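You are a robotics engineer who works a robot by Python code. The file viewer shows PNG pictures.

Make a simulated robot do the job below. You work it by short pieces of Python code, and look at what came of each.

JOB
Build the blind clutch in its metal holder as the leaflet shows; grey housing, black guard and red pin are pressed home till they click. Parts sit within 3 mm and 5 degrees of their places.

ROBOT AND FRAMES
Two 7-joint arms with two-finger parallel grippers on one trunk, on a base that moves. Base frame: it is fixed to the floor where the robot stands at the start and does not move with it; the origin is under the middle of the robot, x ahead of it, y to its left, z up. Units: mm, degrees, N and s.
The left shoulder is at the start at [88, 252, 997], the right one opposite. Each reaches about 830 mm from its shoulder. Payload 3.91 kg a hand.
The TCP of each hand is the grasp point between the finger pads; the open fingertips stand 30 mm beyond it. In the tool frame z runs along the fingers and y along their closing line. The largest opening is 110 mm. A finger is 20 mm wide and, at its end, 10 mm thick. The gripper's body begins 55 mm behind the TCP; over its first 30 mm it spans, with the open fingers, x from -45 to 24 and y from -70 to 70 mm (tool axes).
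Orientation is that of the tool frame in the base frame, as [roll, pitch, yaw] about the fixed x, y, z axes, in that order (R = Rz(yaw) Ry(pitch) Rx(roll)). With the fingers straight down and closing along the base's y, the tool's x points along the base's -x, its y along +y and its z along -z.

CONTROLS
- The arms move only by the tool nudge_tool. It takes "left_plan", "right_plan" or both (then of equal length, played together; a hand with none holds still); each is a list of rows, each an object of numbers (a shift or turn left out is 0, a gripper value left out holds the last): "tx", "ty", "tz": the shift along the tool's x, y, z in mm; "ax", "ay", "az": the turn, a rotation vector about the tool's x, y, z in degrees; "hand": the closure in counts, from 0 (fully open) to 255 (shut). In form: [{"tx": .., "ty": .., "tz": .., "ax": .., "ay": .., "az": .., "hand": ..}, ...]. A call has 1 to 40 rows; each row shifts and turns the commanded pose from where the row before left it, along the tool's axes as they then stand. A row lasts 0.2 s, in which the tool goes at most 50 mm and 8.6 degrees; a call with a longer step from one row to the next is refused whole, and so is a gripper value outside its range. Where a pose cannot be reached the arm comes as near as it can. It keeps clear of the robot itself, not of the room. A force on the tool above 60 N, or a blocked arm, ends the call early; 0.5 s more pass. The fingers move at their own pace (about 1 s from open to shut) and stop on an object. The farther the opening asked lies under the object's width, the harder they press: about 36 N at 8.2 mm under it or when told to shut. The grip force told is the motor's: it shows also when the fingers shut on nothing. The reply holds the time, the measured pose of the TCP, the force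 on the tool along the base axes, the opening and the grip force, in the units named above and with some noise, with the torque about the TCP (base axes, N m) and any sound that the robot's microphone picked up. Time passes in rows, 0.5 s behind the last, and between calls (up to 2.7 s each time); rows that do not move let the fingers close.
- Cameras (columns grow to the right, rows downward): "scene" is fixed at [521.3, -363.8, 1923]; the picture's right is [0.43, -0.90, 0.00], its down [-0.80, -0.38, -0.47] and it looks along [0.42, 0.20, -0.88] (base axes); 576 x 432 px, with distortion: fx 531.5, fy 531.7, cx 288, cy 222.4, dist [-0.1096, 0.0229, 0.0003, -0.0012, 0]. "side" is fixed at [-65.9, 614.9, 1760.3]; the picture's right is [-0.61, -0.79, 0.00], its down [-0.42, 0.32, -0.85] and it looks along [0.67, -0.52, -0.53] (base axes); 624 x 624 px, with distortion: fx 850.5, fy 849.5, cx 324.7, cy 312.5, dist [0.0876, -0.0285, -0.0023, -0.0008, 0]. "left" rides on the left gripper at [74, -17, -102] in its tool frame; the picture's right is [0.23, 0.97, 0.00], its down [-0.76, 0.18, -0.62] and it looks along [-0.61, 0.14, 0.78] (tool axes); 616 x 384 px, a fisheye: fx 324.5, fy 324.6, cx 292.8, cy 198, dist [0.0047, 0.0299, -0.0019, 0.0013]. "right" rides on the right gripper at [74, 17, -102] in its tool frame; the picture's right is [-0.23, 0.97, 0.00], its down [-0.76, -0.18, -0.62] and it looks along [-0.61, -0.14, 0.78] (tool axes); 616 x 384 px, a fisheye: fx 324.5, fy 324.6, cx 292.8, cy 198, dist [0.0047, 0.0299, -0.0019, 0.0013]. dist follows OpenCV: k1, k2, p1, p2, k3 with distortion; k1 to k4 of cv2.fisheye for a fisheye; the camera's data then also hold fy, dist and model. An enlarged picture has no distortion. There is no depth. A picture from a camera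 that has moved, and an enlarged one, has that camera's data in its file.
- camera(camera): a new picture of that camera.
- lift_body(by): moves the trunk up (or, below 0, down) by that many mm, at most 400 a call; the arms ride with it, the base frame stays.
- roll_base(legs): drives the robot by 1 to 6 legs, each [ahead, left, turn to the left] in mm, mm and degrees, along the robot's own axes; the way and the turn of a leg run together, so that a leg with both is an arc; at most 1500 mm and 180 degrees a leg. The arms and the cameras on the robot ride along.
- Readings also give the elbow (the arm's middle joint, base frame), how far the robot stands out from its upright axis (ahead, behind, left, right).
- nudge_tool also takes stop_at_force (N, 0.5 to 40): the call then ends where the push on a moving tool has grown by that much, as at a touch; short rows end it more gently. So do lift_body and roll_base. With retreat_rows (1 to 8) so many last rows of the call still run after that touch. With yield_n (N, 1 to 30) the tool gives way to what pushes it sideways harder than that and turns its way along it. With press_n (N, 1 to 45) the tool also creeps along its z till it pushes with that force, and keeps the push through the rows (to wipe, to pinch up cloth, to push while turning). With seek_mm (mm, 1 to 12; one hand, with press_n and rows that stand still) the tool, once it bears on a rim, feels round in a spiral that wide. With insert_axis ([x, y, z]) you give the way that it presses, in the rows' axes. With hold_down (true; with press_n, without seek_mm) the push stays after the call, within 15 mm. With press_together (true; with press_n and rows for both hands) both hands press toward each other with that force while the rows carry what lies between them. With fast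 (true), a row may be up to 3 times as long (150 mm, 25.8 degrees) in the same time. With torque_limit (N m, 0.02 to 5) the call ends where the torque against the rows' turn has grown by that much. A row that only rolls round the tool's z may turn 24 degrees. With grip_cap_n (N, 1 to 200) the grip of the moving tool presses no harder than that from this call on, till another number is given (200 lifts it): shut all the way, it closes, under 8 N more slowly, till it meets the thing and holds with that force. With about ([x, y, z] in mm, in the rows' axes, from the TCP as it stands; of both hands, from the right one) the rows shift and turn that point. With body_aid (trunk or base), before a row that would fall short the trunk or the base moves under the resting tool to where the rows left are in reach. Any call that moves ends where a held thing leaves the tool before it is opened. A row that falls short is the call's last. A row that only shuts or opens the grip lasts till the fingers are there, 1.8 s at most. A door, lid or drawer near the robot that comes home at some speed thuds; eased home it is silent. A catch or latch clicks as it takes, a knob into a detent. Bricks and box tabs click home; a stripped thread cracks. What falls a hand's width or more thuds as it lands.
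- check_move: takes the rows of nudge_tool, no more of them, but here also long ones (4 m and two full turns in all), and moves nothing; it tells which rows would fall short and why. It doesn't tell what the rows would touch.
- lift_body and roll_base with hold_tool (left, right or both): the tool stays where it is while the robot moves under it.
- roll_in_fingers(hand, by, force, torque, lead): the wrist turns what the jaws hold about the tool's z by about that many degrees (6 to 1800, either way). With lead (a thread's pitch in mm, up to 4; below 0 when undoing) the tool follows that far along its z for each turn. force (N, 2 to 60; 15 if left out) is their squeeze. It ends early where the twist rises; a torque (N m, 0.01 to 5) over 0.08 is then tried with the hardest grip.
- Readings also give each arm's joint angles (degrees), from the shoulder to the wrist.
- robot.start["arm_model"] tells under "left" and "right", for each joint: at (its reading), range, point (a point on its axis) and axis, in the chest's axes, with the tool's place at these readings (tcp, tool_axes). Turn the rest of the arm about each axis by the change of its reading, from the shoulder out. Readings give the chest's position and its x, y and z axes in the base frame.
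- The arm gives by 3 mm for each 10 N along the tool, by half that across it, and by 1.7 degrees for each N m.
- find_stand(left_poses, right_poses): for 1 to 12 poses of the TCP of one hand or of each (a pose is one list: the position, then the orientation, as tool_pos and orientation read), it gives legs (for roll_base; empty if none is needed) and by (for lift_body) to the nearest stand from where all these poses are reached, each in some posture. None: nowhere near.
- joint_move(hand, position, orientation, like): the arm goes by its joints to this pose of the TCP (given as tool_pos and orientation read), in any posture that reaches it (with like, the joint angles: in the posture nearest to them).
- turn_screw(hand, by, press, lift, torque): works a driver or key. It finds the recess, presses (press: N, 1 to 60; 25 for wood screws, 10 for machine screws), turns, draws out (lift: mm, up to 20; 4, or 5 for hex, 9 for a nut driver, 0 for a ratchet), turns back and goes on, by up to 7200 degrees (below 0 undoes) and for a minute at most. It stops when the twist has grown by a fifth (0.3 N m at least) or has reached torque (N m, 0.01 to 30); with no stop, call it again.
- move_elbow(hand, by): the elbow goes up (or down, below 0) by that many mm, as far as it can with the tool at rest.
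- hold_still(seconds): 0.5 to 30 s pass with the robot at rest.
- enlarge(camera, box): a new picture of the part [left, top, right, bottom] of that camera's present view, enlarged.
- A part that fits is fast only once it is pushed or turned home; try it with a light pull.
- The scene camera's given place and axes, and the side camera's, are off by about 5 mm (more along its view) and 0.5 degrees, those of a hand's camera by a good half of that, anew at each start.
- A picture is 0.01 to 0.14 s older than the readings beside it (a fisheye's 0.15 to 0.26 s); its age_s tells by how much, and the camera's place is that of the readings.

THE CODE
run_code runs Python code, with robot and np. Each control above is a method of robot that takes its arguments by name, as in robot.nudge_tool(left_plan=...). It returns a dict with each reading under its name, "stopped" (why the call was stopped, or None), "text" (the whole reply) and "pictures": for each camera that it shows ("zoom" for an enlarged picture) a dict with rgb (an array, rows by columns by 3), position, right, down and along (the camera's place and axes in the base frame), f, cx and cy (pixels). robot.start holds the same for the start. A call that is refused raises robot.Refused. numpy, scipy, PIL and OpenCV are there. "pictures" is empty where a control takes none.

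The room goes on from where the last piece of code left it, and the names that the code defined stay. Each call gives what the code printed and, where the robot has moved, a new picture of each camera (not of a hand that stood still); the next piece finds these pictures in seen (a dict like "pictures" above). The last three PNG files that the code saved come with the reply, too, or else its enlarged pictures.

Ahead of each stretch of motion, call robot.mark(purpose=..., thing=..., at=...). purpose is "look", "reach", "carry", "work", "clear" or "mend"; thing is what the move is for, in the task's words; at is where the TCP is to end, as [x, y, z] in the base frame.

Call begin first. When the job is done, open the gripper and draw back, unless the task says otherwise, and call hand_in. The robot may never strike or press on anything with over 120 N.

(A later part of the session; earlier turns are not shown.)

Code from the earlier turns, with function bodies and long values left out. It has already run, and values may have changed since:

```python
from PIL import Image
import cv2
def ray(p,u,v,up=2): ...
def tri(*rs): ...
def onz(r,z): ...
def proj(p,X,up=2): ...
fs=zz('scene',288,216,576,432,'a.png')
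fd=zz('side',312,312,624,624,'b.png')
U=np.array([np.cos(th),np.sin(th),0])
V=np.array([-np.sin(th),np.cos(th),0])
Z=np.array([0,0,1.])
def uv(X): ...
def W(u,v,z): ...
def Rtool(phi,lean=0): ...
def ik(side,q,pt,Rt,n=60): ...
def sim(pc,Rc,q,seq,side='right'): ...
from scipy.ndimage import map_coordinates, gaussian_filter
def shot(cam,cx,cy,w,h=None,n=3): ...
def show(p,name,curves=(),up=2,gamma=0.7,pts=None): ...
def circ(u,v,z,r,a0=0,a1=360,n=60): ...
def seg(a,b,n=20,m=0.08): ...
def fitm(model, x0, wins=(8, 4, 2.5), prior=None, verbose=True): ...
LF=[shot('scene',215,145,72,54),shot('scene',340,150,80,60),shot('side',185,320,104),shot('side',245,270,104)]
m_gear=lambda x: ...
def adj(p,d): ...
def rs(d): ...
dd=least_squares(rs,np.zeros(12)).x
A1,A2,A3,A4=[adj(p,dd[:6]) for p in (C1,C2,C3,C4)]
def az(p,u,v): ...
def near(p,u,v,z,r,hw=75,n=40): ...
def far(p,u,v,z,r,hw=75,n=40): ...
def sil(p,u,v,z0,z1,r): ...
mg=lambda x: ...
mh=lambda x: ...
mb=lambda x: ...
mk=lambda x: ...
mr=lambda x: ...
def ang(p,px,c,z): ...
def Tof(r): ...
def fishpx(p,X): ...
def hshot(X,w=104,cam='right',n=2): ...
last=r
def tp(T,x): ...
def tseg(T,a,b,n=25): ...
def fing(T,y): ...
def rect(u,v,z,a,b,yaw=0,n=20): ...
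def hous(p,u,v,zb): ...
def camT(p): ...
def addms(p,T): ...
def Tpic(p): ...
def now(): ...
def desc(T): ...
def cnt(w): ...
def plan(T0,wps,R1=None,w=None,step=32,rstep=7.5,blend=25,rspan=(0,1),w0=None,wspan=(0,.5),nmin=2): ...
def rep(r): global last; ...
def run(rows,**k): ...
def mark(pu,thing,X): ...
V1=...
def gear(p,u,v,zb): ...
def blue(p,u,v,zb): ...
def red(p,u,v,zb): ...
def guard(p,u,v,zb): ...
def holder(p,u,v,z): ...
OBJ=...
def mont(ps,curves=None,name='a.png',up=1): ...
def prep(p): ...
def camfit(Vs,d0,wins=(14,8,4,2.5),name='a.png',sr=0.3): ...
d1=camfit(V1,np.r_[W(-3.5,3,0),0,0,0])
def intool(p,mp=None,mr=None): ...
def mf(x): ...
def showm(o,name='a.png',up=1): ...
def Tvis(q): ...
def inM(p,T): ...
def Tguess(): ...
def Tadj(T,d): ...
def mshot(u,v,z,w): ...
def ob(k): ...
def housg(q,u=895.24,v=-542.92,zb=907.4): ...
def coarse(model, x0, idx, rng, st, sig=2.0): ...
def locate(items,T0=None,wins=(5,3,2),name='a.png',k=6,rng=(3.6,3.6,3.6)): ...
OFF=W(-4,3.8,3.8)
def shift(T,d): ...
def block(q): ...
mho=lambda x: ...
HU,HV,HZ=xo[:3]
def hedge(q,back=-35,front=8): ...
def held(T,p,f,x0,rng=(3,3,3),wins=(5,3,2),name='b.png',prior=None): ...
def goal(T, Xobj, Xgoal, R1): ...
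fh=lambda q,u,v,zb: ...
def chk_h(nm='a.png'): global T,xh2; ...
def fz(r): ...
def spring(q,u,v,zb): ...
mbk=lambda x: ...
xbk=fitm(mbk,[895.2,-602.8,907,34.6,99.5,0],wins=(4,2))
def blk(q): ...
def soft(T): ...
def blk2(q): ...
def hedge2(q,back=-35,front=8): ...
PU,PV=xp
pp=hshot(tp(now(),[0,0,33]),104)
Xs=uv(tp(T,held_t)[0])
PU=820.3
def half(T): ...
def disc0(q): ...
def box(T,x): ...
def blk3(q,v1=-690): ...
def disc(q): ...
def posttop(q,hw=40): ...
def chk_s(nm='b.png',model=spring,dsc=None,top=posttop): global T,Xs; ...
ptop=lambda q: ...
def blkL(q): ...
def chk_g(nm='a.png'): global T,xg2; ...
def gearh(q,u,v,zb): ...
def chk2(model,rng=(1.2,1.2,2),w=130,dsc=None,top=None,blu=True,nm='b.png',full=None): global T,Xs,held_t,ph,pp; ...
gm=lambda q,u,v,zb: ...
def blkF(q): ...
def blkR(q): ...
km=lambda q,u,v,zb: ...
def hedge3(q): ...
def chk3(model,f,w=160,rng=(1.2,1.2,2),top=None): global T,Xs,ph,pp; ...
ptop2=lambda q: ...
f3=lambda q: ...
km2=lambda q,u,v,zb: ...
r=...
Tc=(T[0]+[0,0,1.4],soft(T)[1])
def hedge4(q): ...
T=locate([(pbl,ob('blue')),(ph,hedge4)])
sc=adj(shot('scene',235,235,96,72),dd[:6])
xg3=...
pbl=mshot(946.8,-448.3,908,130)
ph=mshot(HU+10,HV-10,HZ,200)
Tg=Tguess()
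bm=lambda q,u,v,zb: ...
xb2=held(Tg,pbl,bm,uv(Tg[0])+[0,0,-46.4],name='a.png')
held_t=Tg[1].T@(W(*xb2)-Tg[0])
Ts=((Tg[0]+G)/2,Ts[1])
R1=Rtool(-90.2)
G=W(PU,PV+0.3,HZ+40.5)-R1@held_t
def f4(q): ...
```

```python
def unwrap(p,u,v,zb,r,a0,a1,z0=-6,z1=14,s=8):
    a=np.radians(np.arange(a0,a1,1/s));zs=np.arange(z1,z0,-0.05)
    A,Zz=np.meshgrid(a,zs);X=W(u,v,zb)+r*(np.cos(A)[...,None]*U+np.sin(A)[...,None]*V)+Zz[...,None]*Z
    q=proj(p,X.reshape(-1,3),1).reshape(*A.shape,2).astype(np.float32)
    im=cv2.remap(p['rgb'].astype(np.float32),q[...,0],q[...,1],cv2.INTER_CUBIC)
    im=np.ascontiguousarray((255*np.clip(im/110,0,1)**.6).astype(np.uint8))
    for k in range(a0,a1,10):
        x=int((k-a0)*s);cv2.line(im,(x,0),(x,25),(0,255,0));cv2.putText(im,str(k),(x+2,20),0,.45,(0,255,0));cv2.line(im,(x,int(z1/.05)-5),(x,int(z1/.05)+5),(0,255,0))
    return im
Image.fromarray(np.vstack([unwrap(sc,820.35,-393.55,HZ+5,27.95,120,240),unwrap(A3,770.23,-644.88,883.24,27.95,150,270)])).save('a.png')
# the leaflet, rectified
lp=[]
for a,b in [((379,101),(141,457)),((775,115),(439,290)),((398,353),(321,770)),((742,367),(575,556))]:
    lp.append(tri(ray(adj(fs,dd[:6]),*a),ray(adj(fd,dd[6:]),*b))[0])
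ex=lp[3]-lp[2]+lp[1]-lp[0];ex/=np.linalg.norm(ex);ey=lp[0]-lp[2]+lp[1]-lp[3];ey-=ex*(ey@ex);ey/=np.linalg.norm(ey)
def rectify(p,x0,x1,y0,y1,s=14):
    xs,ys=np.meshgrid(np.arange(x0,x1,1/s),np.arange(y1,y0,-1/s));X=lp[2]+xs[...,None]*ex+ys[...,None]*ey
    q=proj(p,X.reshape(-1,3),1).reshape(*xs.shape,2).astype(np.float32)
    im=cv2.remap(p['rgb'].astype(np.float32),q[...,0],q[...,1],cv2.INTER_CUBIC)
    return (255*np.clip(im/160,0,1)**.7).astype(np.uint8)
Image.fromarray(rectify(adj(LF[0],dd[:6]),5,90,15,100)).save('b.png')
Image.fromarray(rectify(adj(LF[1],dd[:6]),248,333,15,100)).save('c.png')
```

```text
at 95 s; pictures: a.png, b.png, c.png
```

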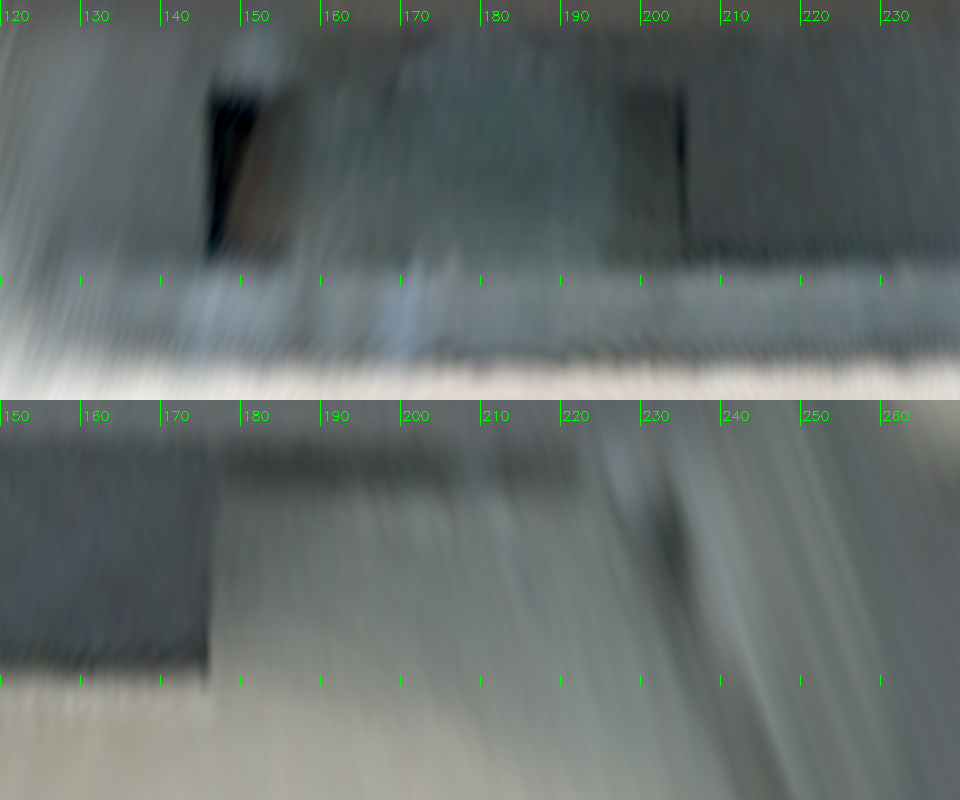

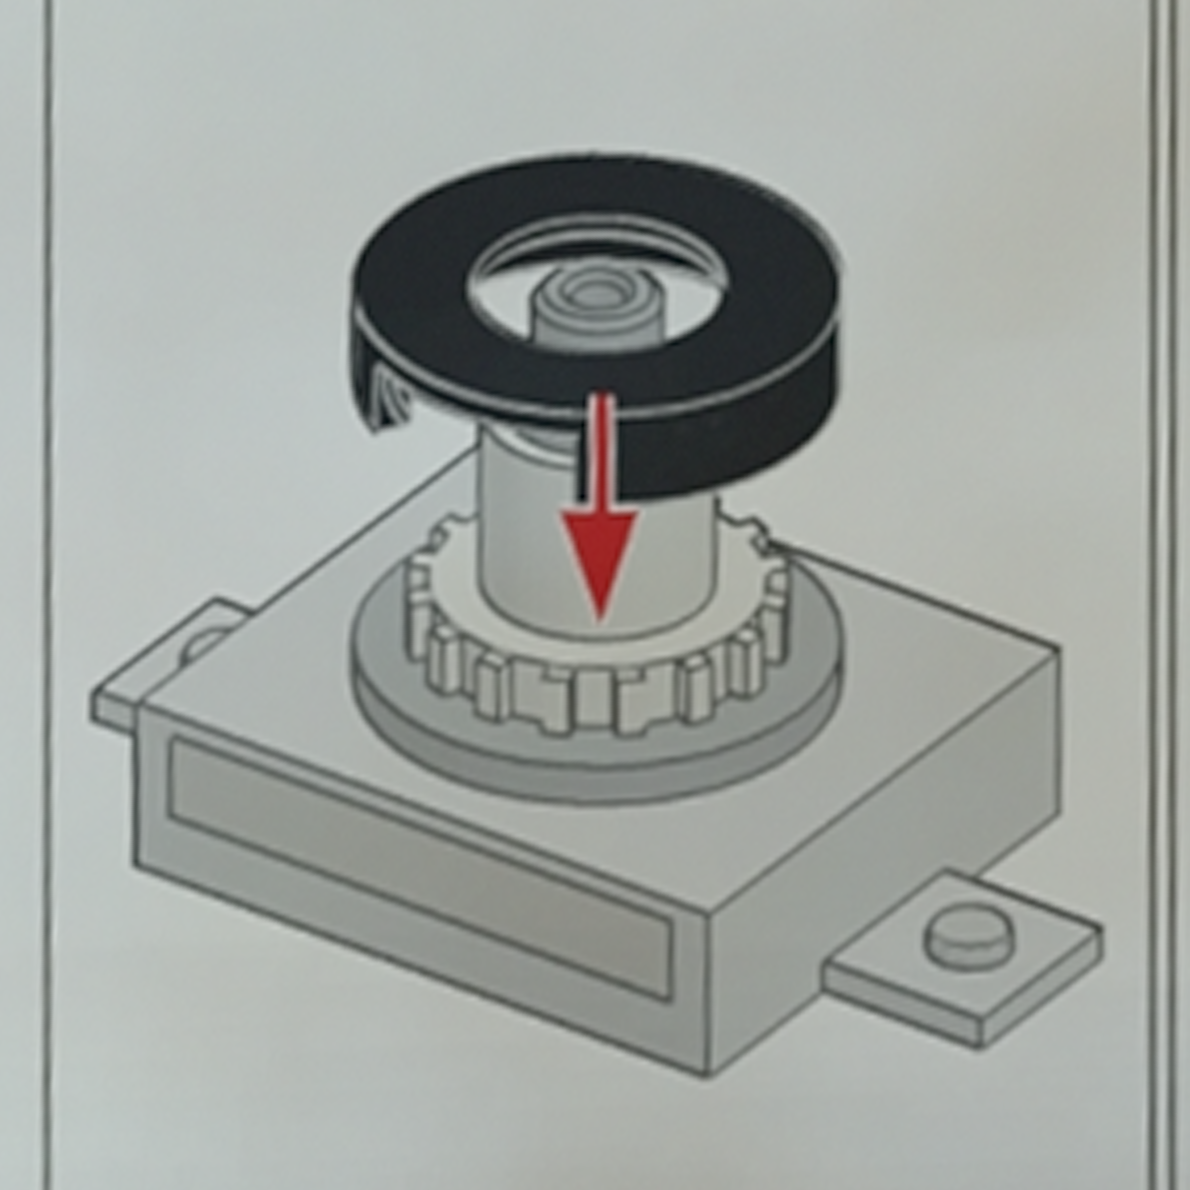

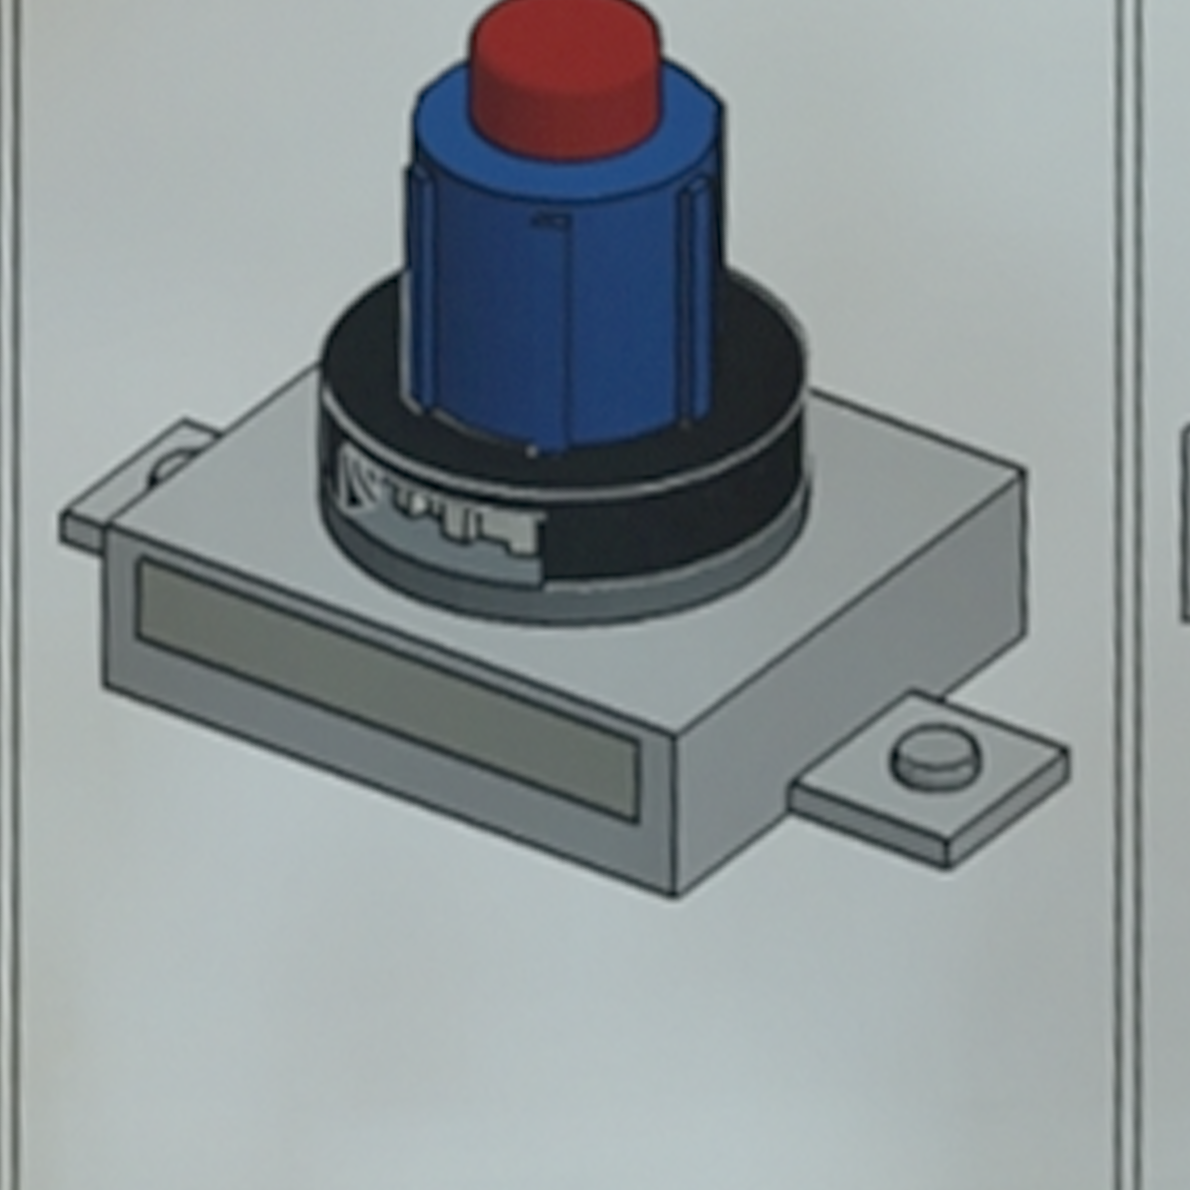

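```python
xk3=fitm(lambda x:[(sc,circ(x[0],x[1],x[2],x[3],25,110)),(sc,circ(x[0],x[1],x[2],x[3],-75,-10)),(sc,near(sc,x[0],x[1],x[4],x[3],70))],[PU,PV,HZ+17.3,27.95,HZ],wins=(3,2))
xo2=fitm(lambda x:[(sc,c) for c in [seg((x[0]+i*x[2]+j0*np.radians(-x[4])*x[3],x[1]+j0*x[3],HZ),(x[0]+i*x[2]+j1*np.radians(-x[4])*x[3],x[1]+j1*x[3],HZ)) for i,j0,j1 in[(1,1,.5),(1,-.5,-1),(-1,1,-1)]]+[rect(x[0],x[1],HZ,x[2],x[3],x[4])[k] for k in(0,2)]],[HU,HV,34.7,39.6,0],wins=(3,2))
def prof(p,u,v,z0,z1,r,a0,a1):
    a=np.arange(a0,a1,.05);o=[]
    for z_ in np.linspace(z0,z1,15):
        q=proj(p,circ(u,v,z_,r,a[0],a[-1],len(a)),1);o.append(map_coordinates(p['rgb'].mean(-1),[q[:,1],q[:,0]],order=3))
    return a,np.mean(o,0)
a,g=prof(sc,xk3[0],xk3[1],HZ+8,HZ+13,27.95,140,212);dg=np.gradient(g)
print('edges',a[(a<150)][dg[a<150].argmin()],a[a>200][dg[a>200].argmax()],a[a>200][g[a>200].argmin()])
def radial(p,u,v,z_,r,a0,a1,w=0.5):
    a=np.arange(a0,a1,.25);rr=np.arange(r-w,r+w,.01);G=gaussian_filter(p['rgb'].mean(-1),.8);I=[]
    for r_ in rr:
        q=proj(p,circ(u,v,z_,r_,a[0],a[-1],len(a)),1);I.append(map_coordinates(G,[q[:,1],q[:,0]],order=1))
    d=np.abs(gaussian_filter(np.array(I),(5,0),order=(1,0)))**3;e=(d*rr[:,None]).sum(0)/d.sum(0)
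    e-=np.polyval(np.polyfit(a,e,4),a);e=np.clip(e,-.1,.1)
    c={N:np.mean(e*np.exp(1j*N*np.radians(a))) for N in (24,32,36,40,48,60,64,72,96)}
    N=max(c,key=lambda k:abs(c[k]));return N,round(2*abs(c[N]),3),round(np.degrees(np.angle(c[N]))/N,2),'48:',round(2*abs(c[48]),3),round(np.degrees(np.angle(c[48]))/48,2)
pz=mshot(PU+5,PV+22,HZ+8,104);q=inM(pz,T);show(q,'a.png',[near(q,PU,PV,HZ,27.9,55),near(q,PU,PV,HZ+5,27.9,55),near(q,PU,PV,HZ+17.3,27.9,120)])
print('housing in holder',radial(q,PU,PV,HZ,27.9,15,140))
print('guard bottom',radial(q,PU,PV,HZ+5,27.9,25,130),'top',radial(q,PU,PV,HZ+17.3,27.9,25,130))
q1=adj(V1['hous'],d1);print('housing in rack',radial(q1,895.24,-542.92,907.4,27.9,25,130),radial(q1,895.24,-542.92,912.4,27.9,150,230))
```

```text
[2555.35, 123.41, -2643.75, 126.64, -2724.11] med 0.02 160
[820.15, -393.5, 34.85, 39.67, 0.11] med 0.16 97
edges 140.0 200.00000000001364 200.00000000001364
housing in holder (40, np.float64(0.035), np.float64(-0.13), '48:', np.float64(0.004), np.float64(-1.75))
guard bottom (40, np.float64(0.038), np.float64(-0.05), '48:', np.float64(0.017), np.float64(-1.63)) top (48, np.float64(0.023), np.float64(3.36), '48:', np.float64(0.023), np.float64(3.36))
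housing in rack (40, np.float64(0.018), np.float64(0.05), '48:', np.float64(0.013), np.float64(2.16)) (40, np.float64(0.038), np.float64(0.08), '48:', np.float64(0.006), np.float64(-3.22))
at 95 s; pictures: a.png
```

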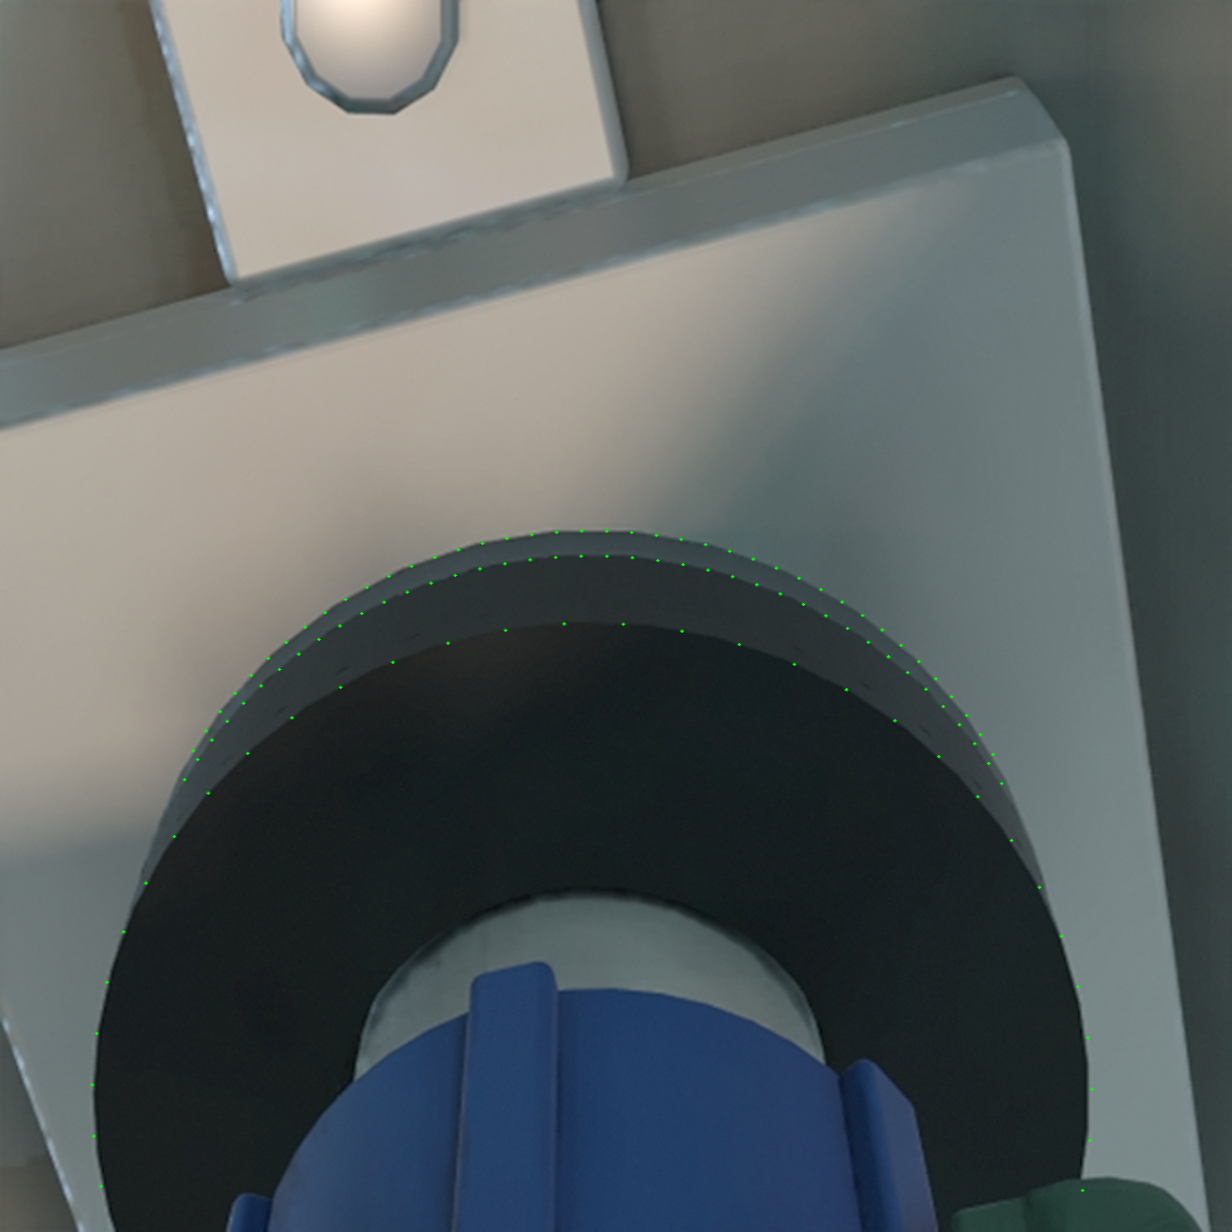

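```python
Th=soft(T);mark('carry','blue sleeve',W(PU,PV,HZ+17.3+46.4)-OFF)
rows=[shift(Th,W(-0.6,-0.35,-2))]+[shift(Th,W(0,0,-2.5))]*2+[shift(Th,W(-0.03,-0.03,-3.2))]*5+[{},{}]
run(rows,stop_at_force=6)
f5=lambda q:hedge2(q,-10,-10)+[near(q,PU,PV,HZ,27.9,55),near(q,PU,PV,HZ+17.3,27.95,60)]
chk3(bm,f5,w=150)
```

```text
clock: 97.5 | right_ft_force: [-1.2, -1.1, 4.5] | right_mean force: [-0.23, -0.66, 4.92] | right_wrist_torque: [0.05, -0.01, -0.02] | right_gripper_width: 34.5 | right_grasp_force: 21.4 | right_joint angles: [140.4, 49.5, -96.5, 119.9, -75.8, 90.7, -42.9] | right joints allow a turn about the tool's z of: [220.0, -130.0] | chest position: [536.2, 164.4, 1082.5] | stops so far: 1
   uvz [ 823.81 -397.49  966.1 ] phi -90.43 tilt(u,v) [ 0.26 -0.14] tip [ 823.95 -397.57  936.1 ] read [ 822.45 -397.02  965.3 ] elbow [ 591. -601. 1146.]
[0.88, 0.54, -1.16, -0.17, 0.26, -0.32] med 0.23 187
vis uvz [ 820.15 -393.31  968.34] phi -90.43 tilt(u,v) [-0.08 -0.13] tip [ 820.11 -393.37  938.34]
[820.15, -393.61, 921.95] med 0.38 138
in hand [-0.2   0.06 46.39] off [-0.15 -0.08 16.8 ]
at 98 s; pictures: scene, right, side, b.png
```

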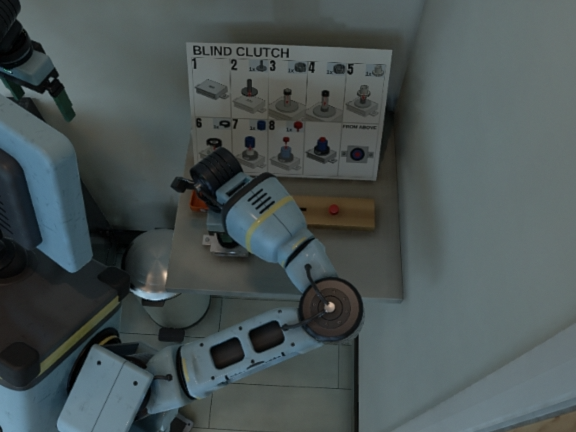

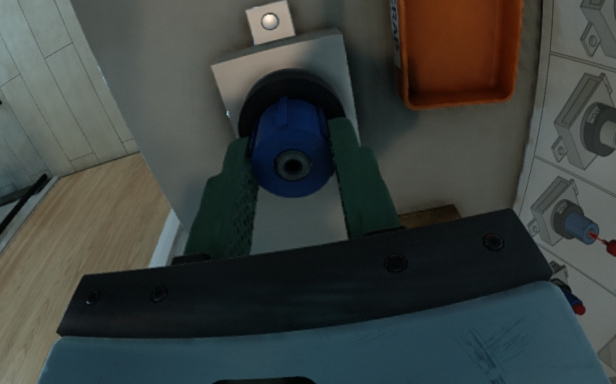

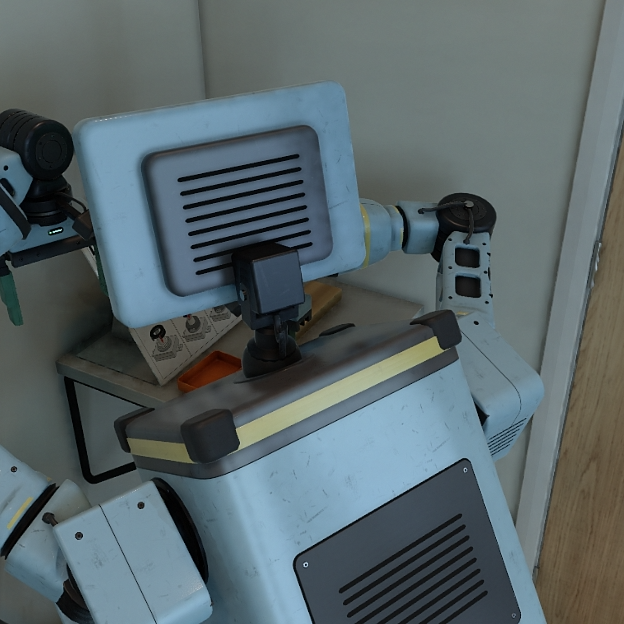

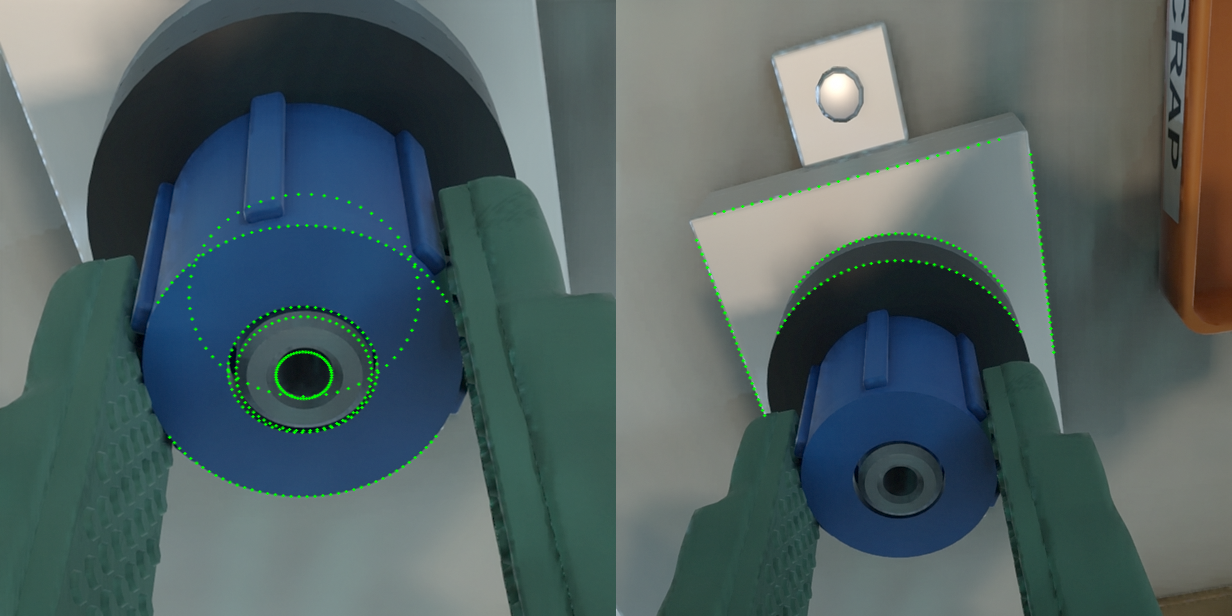

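```python
q=inM(pp,T);X=uv(onz(ray(q,268,93.5,1),HZ+17));print('rib',np.degrees(np.arctan2(X[1]-Xs[1],X[0]-Xs[0])))
Tc=(T[0]-[0,0,2],soft(T)[1])
mark('clear','blue sleeve',Tc[0]+[0,0,38]-OFF)
run([{'tz':-1.5,'hand':cnt(50)},{},{}]);Tc=(Tc[0]+[0,0,1.5],Tc[1])
G=W(895.4,-612.5,954)
mark('reach','red pin',G-OFF)
run(plan(Tc,[Tc[0]+[0,0,44],G+W(0,0,35),G],Rtool(-90),w=38,blend=18,wspan=(.3,1))+[{},{}]);
pr=mshot(895.4,-612.5,912,104);pbk=mshot(895,-590,907,260)
def blk5(q):
    a,b,zb=xbk[3],xbk[4],xbk[2];u,v=xbk[:2]
    return [seg((u+a,-540,zb),(u+a,-630,zb),30),seg((u-a,-540,zb),(u-a,-630,zb),30)]+rect(895.2,-542.9,907.1,4.6,10.6)[1:]
T=locate([(pbk,blk5),(pr,ob('red'))])
Image.fromarray(rectify(adj(LF[3],dd[6:]),168,250,70,140,10)).save('c.png')
```

```text
rib 89.12700910099232
clock: 98.2 | right_ft_force: [-0.1, -0.2, -0.4] | right_mean force: [-0.37, 0.51, 0.19] | right_wrist_torque: [0.0, 0.0, -0.01] | right_gripper_width: 49.5 | right_grasp_force: 0.1 | right_joint angles: [140.4, 49.4, -96.4, 120.0, -75.7, 90.7, -42.8] | right joints allow a turn about the tool's z of: [220.0, -130.0] | chest position: [536.4, 164.4, 1082.5] | stops so far: 1
   uvz [ 822.42 -397.64  966.67] phi -90.48 tilt(u,v) [ 0.24 -0.11] tip [ 822.55 -397.7   936.67] read [ 823.81 -395.1   967.2 ] elbow [ 591. -600. 1142.]
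clock: 101.3 | right_ft_force: [-0.2, 0.0, -0.2] | right_mean force: [0.21, 0.23, 0.08] | right_wrist_torque: [0.01, 0.01, 0.0] | right_gripper_width: 38.2 | right_grasp_force: 0.1 | right_joint angles: [135.0, 50.7, -98.6, 77.9, -82.4, 93.4, -86.4] | right joints allow a turn about the tool's z of: [260.0, -80.0] | chest position: [536.5, 164.5, 1082.2] | stops so far: 1
   uvz [ 898.27 -615.81  951.21] phi -89.99 tilt(u,v) [ 0.16 -0.2 ] tip [ 898.36 -615.91  921.21] read [ 899.28 -616.05  952.2 ] elbow [ 593. -606. 1120.]
[1.1, 0.56, 0.3, -0.68, 1.24, -0.5] med 0.23 164
vis uvz [ 896.   -612.05  955.81] phi -90.04 tilt(u,v) [-1.28 -0.34] tip [ 895.33 -612.22  925.81]
at 101 s; pictures: scene, right, side, a.png, c.png
```

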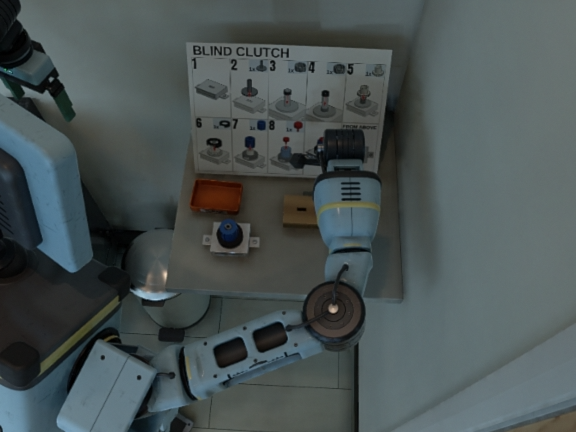

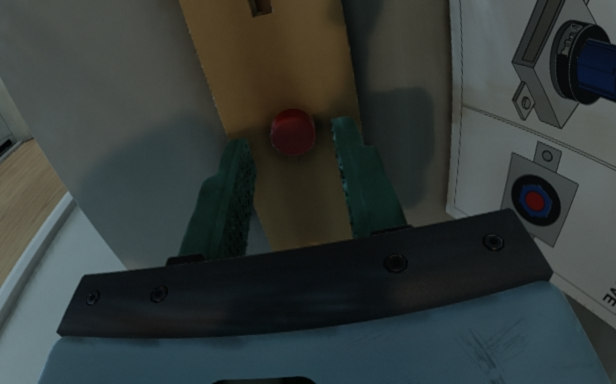

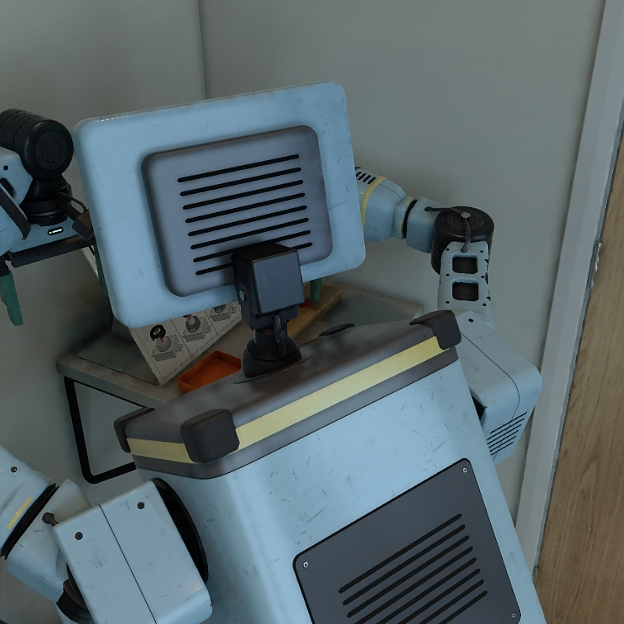

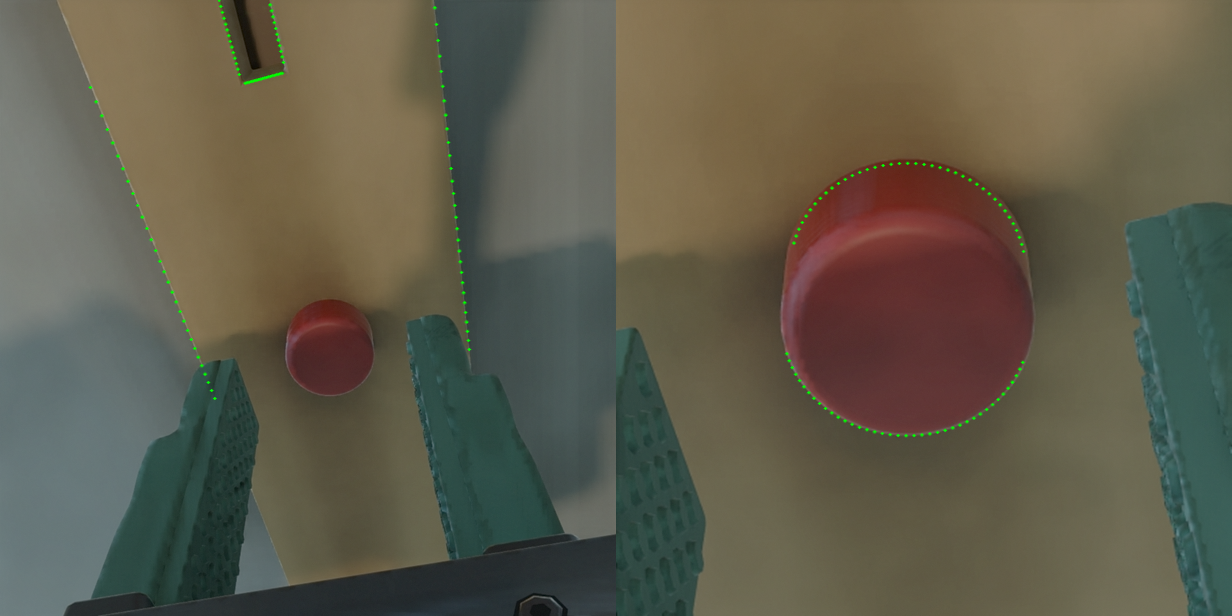

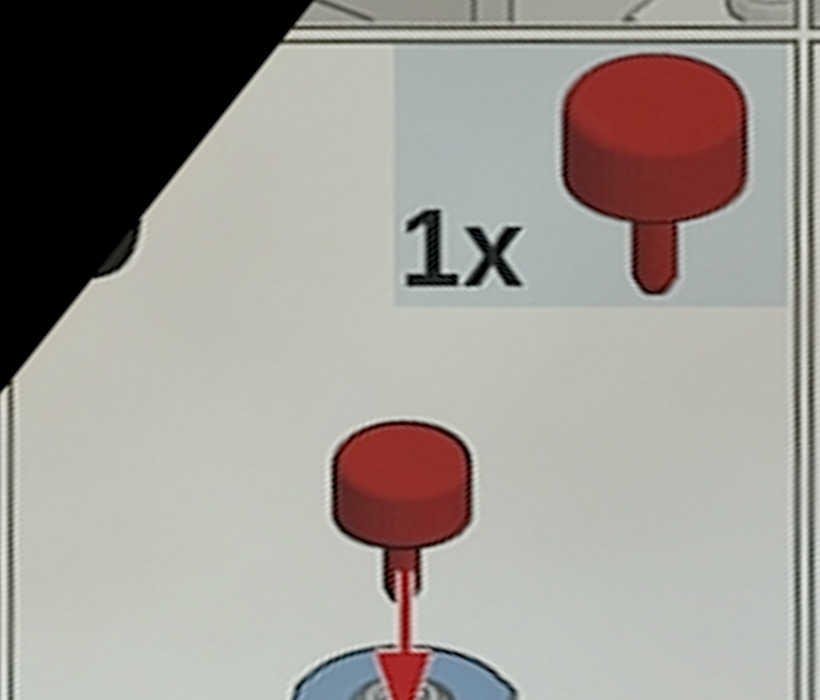

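```python
Tg=Tguess();Ts=(tp(T,[0,0,30])[0]-Tg[1][:,2]*30-[0,0,.3],Tg[1])
G=Ts[0]+W(0.3,-0.2,-16.7);mark('reach','red pin',G-OFF)
run(plan(Ts,[G],None,step=8)+[{'hand':255},{},{}],grip_cap_n=200);
pr=mshot(895.4,-612.5,912,104);pbk=mshot(895,-590,907,260)
def blk6(q):
    a,b,zb=xbk[3],xbk[4],xbk[2];u,v=xbk[:2]
    return [seg((u+a,-530,zb),(u+a,-630,zb),30),seg((u-a,-530,zb),(u-a,-625,zb),30)]+rect(895.2,-542.9,907.1,4.6,10.6)
T=locate([(pbk,blk6),(pr,ob('red'))],name=None,k=40)
rm=lambda q,u,v,zb:[far(q,u,v,zb+10.1,10.6,65),near(q,u,v,zb,10.6,65)]
xr2=held(T,pr,rm,OBJ['red'][1],name='a.png',rng=(2,2,0),prior=lambda x:np.repeat((x[2]-907.1)*3,30));held_t=T[1].T@(W(*xr2)-T[0]);print(held_t)
assert abs(last['right_gripper_width']-20)<1.8
Ts=soft(T);R1=Rtool(-90.2);G=W(PU-0.6,PV+0.8,HZ+52+17+7)-R1@held_t
mark('carry','red pin',G-OFF)
run(plan(Ts,[Ts[0]+[0,0,50],G+W(8,-24,24),G+[0,0,16],G],R1,step=26,blend=18)+[{},{}]);
def f6(q): return hedge2(q,-10,-10)+[near(q,PU,PV,HZ,27.9,55),near(q,PU,PV,HZ+17.3,27.95,80)]
def chk4(top):
    global T,Xs,pp,ph
    ph=mshot(HU+5,HV+5,HZ+15,190);pp=hshot(tp(now(),[0,0,40]),110)
    T=locate([(ph,f6)]+([(pp,top)] if top else []),name=None,wins=(6,4,2),k=20)
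    x0=uv(tp(T,held_t)[0])
    Xs=held(T,pp,rm,x0,rng=(1.2,1.2,0),name=None,prior=lambda x:np.repeat((x[2]-x0[2])*3,30));print('in hand',T[1].T@(W(*Xs)-T[0]),'off',Xs-[PU,PV,HZ])
    q=inM(pp,T);q2=inM(ph,T);mont([q,q2],[rm(q,*Xs)+[circ(PU,PV,HZ+50.8,3.02),circ(PU,PV,HZ+50.8,7.35)],f6(q2)],'b.png')
chk4(lambda q:[near(q,PU,PV,HZ+50.8,3.05,70),near(q,PU,PV,HZ+50.8,7.35,70)])
```

```text
clock: 103.1 | right_ft_force: [0.8, -0.1, 0.4] | right_mean force: [-0.01, -0.08, 0.47] | right_wrist_torque: [-0.03, 0.01, -0.02] | right_gripper_width: 20.5 | right_grasp_force: 36.1 | right_joint angles: [133.3, 51.0, -98.8, 78.6, -83.1, 91.7, -86.1] | right joints allow a turn about the tool's z of: [260.0, -80.0] | chest position: [536.5, 164.4, 1082.2] | stops so far: 1
   uvz [ 898.87 -617.54  936.19] phi -89.88 tilt(u,v) [ 0.19 -0.26] tip [ 898.97 -617.68  906.19] read [ 898.77 -615.72  935.9 ] elbow [ 592. -606. 1112.]
[-0.29, 1.88, -0.23, -0.02, 0.06, -0.13] med 0.19 268
vis uvz [ 895.29 -610.99  939.61] phi -89.62 tilt(u,v) [ 0.08 -0.22] tip [ 895.33 -611.1   909.61]
[895.34, -612.3, 907.15] med 0.57 100
[-1.19 -0.   32.47]
clock: 106.8 | right_ft_force: [0.4, 0.4, -0.3] | right_mean force: [0.12, 0.27, -0.18] | right_wrist_torque: [0.01, 0.0, 0.02] | right_gripper_width: 20.5 | right_grasp_force: 36.1 | right_joint angles: [145.3, 48.3, -94.8, 116.7, -70.2, 94.2, -44.3] | right joints allow a turn about the tool's z of: [220.0, -130.0] | chest position: [536.3, 164.5, 1082.6] | stops so far: 1
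   uvz [ 825.95 -397.27 1011.53] phi -90.43 tilt(u,v) [0.22 0.08] tip [ 826.06 -397.23  981.53] read [ 825.92 -395.77 1009.7 ] elbow [ 592. -594. 1168.]
[0.49, -0.38, -1.67, 0.33, 0.14, -0.32] med 0.4 312
vis uvz [ 822.23 -393.27 1012.74] phi -90.28 tilt(u,v) [0.17 0.55] tip [ 822.32 -392.98  982.74]
[822.11, -394.17, 980.28] med 0.19 78
in hand [-1.21 -0.21 32.45] off [ 1.81 -0.63 75.13]
at 107 s; pictures: scene, right, side, a.png, b.png
```

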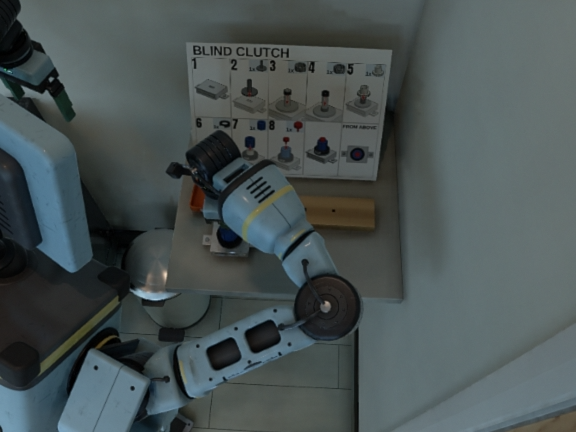

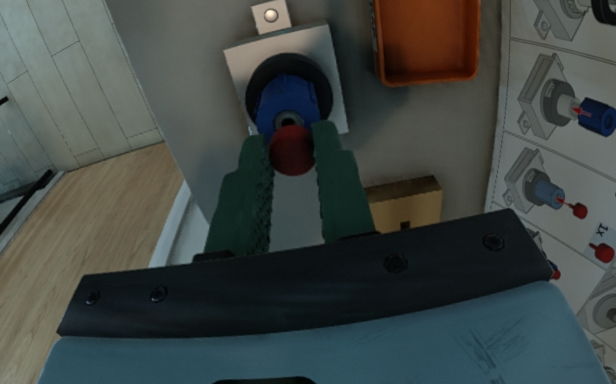

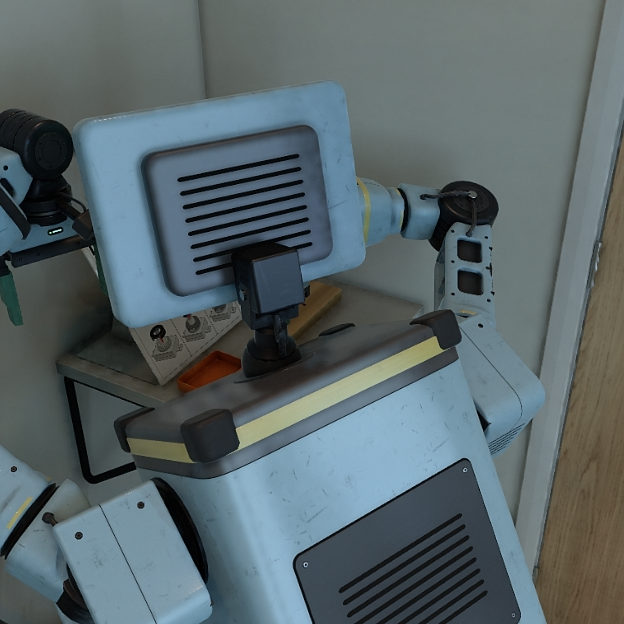

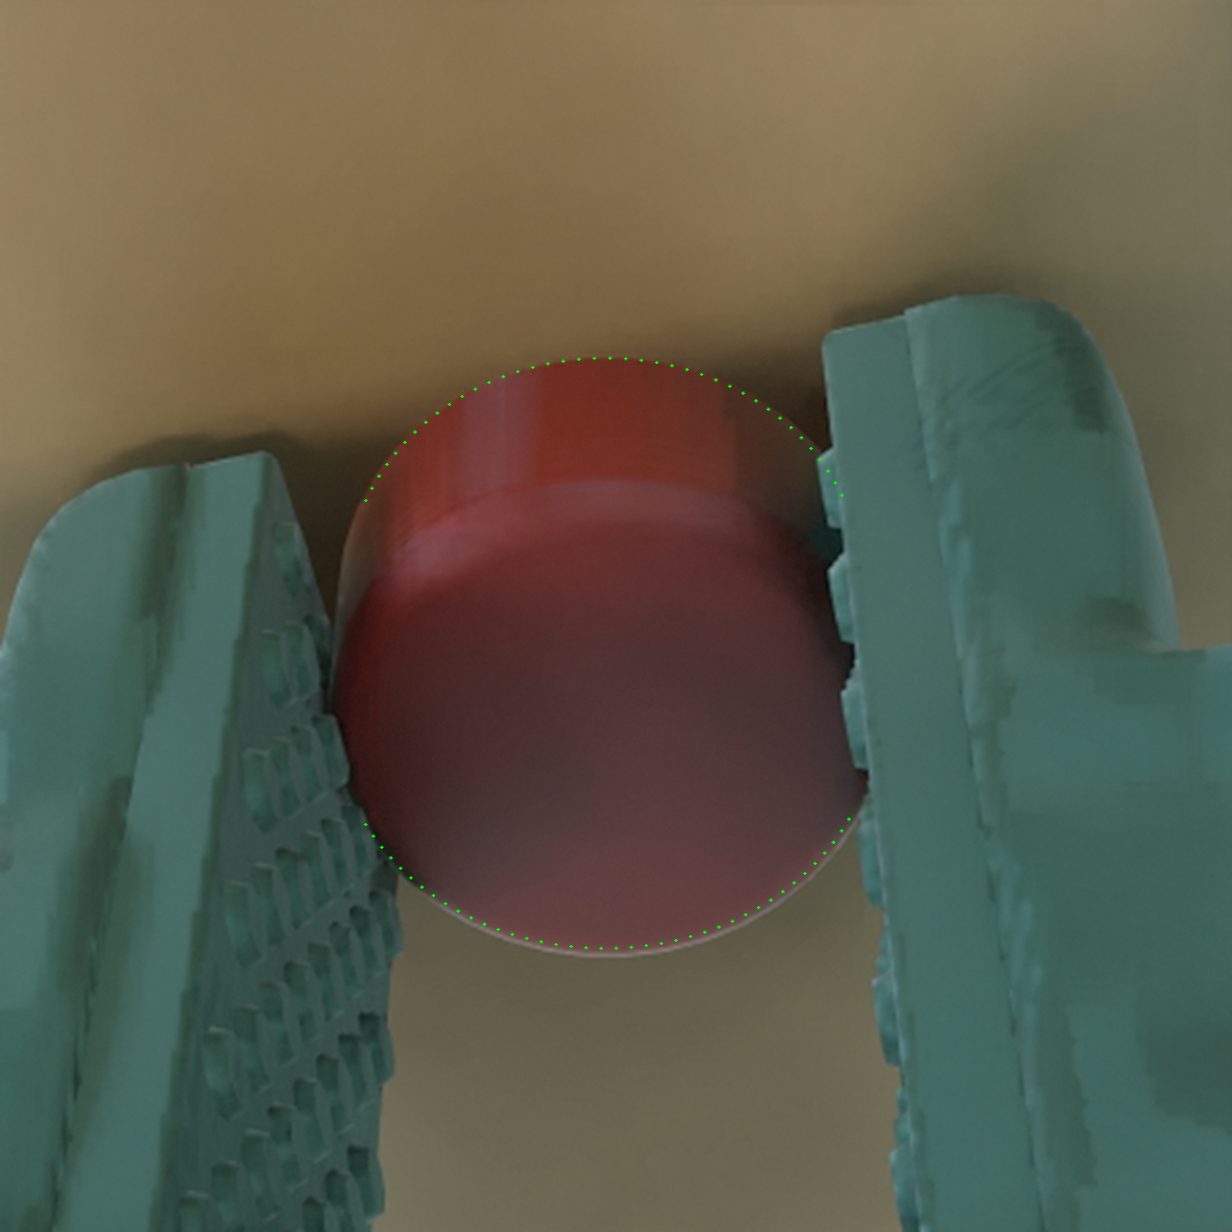

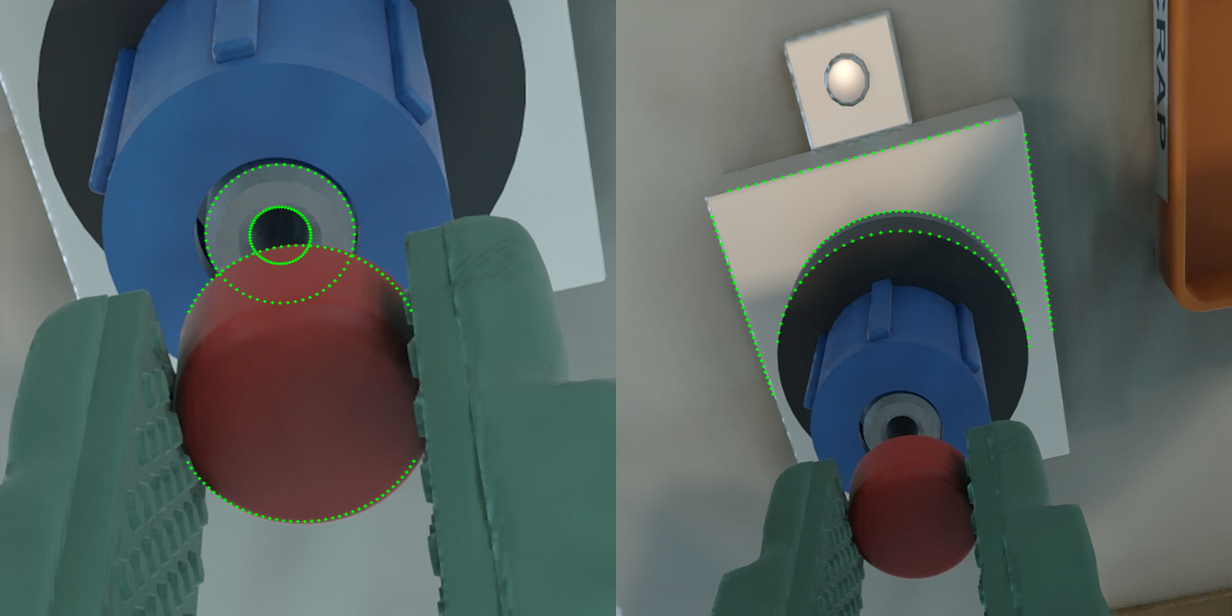

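```python
Th=soft(T);mark('carry','red pin',W(PU,PV+1.2,HZ+52+32.5)-OFF)
run([shift(Th,W(-0.9,0.3,-2))]*2+[{},{}])
chk4(lambda q:[near(q,PU,PV,HZ+50.8,3.05,45),near(q,PU,PV,HZ+50.8,7.35,70)])
pl=hshot(W(PU,PV,HZ+55)-OFF,70,cam='left');show(pl,'c.png',up=1);
```

```text
clock: 107.7 | right_ft_force: [0.9, 0.0, 0.8] | right_mean force: [-0.52, -0.51, 0.0] | right_wrist_torque: [-0.01, -0.01, -0.02] | right_gripper_width: 20.5 | right_grasp_force: 35.7 | right_joint angles: [145.0, 48.7, -94.9, 117.3, -70.6, 93.9, -44.1] | right joints allow a turn about the tool's z of: [220.0, -130.0] | chest position: [536.4, 164.4, 1082.6] | stops so far: 1
   uvz [ 822.91 -396.62 1007.96] phi -90.50 tilt(u,v) [ 0.21 -0.02] tip [ 823.02 -396.63  977.96] read [ 822.91 -395.69 1005.8 ] elbow [ 588. -593. 1165.]
[1.93, -0.55, -1.7, 0.49, 0.19, -0.27] med 0.31 312
vis uvz [ 820.47 -393.62 1008.98] phi -90.27 tilt(u,v) [0.22 0.66] tip [ 820.59 -393.27  978.98]
[820.38, -394.47, 976.51] med 0.11 77
in hand [-1.22 -0.22 32.45] off [ 0.08 -0.93 71.36]
at 108 s; pictures: scene, right, side, b.png, c.png
```

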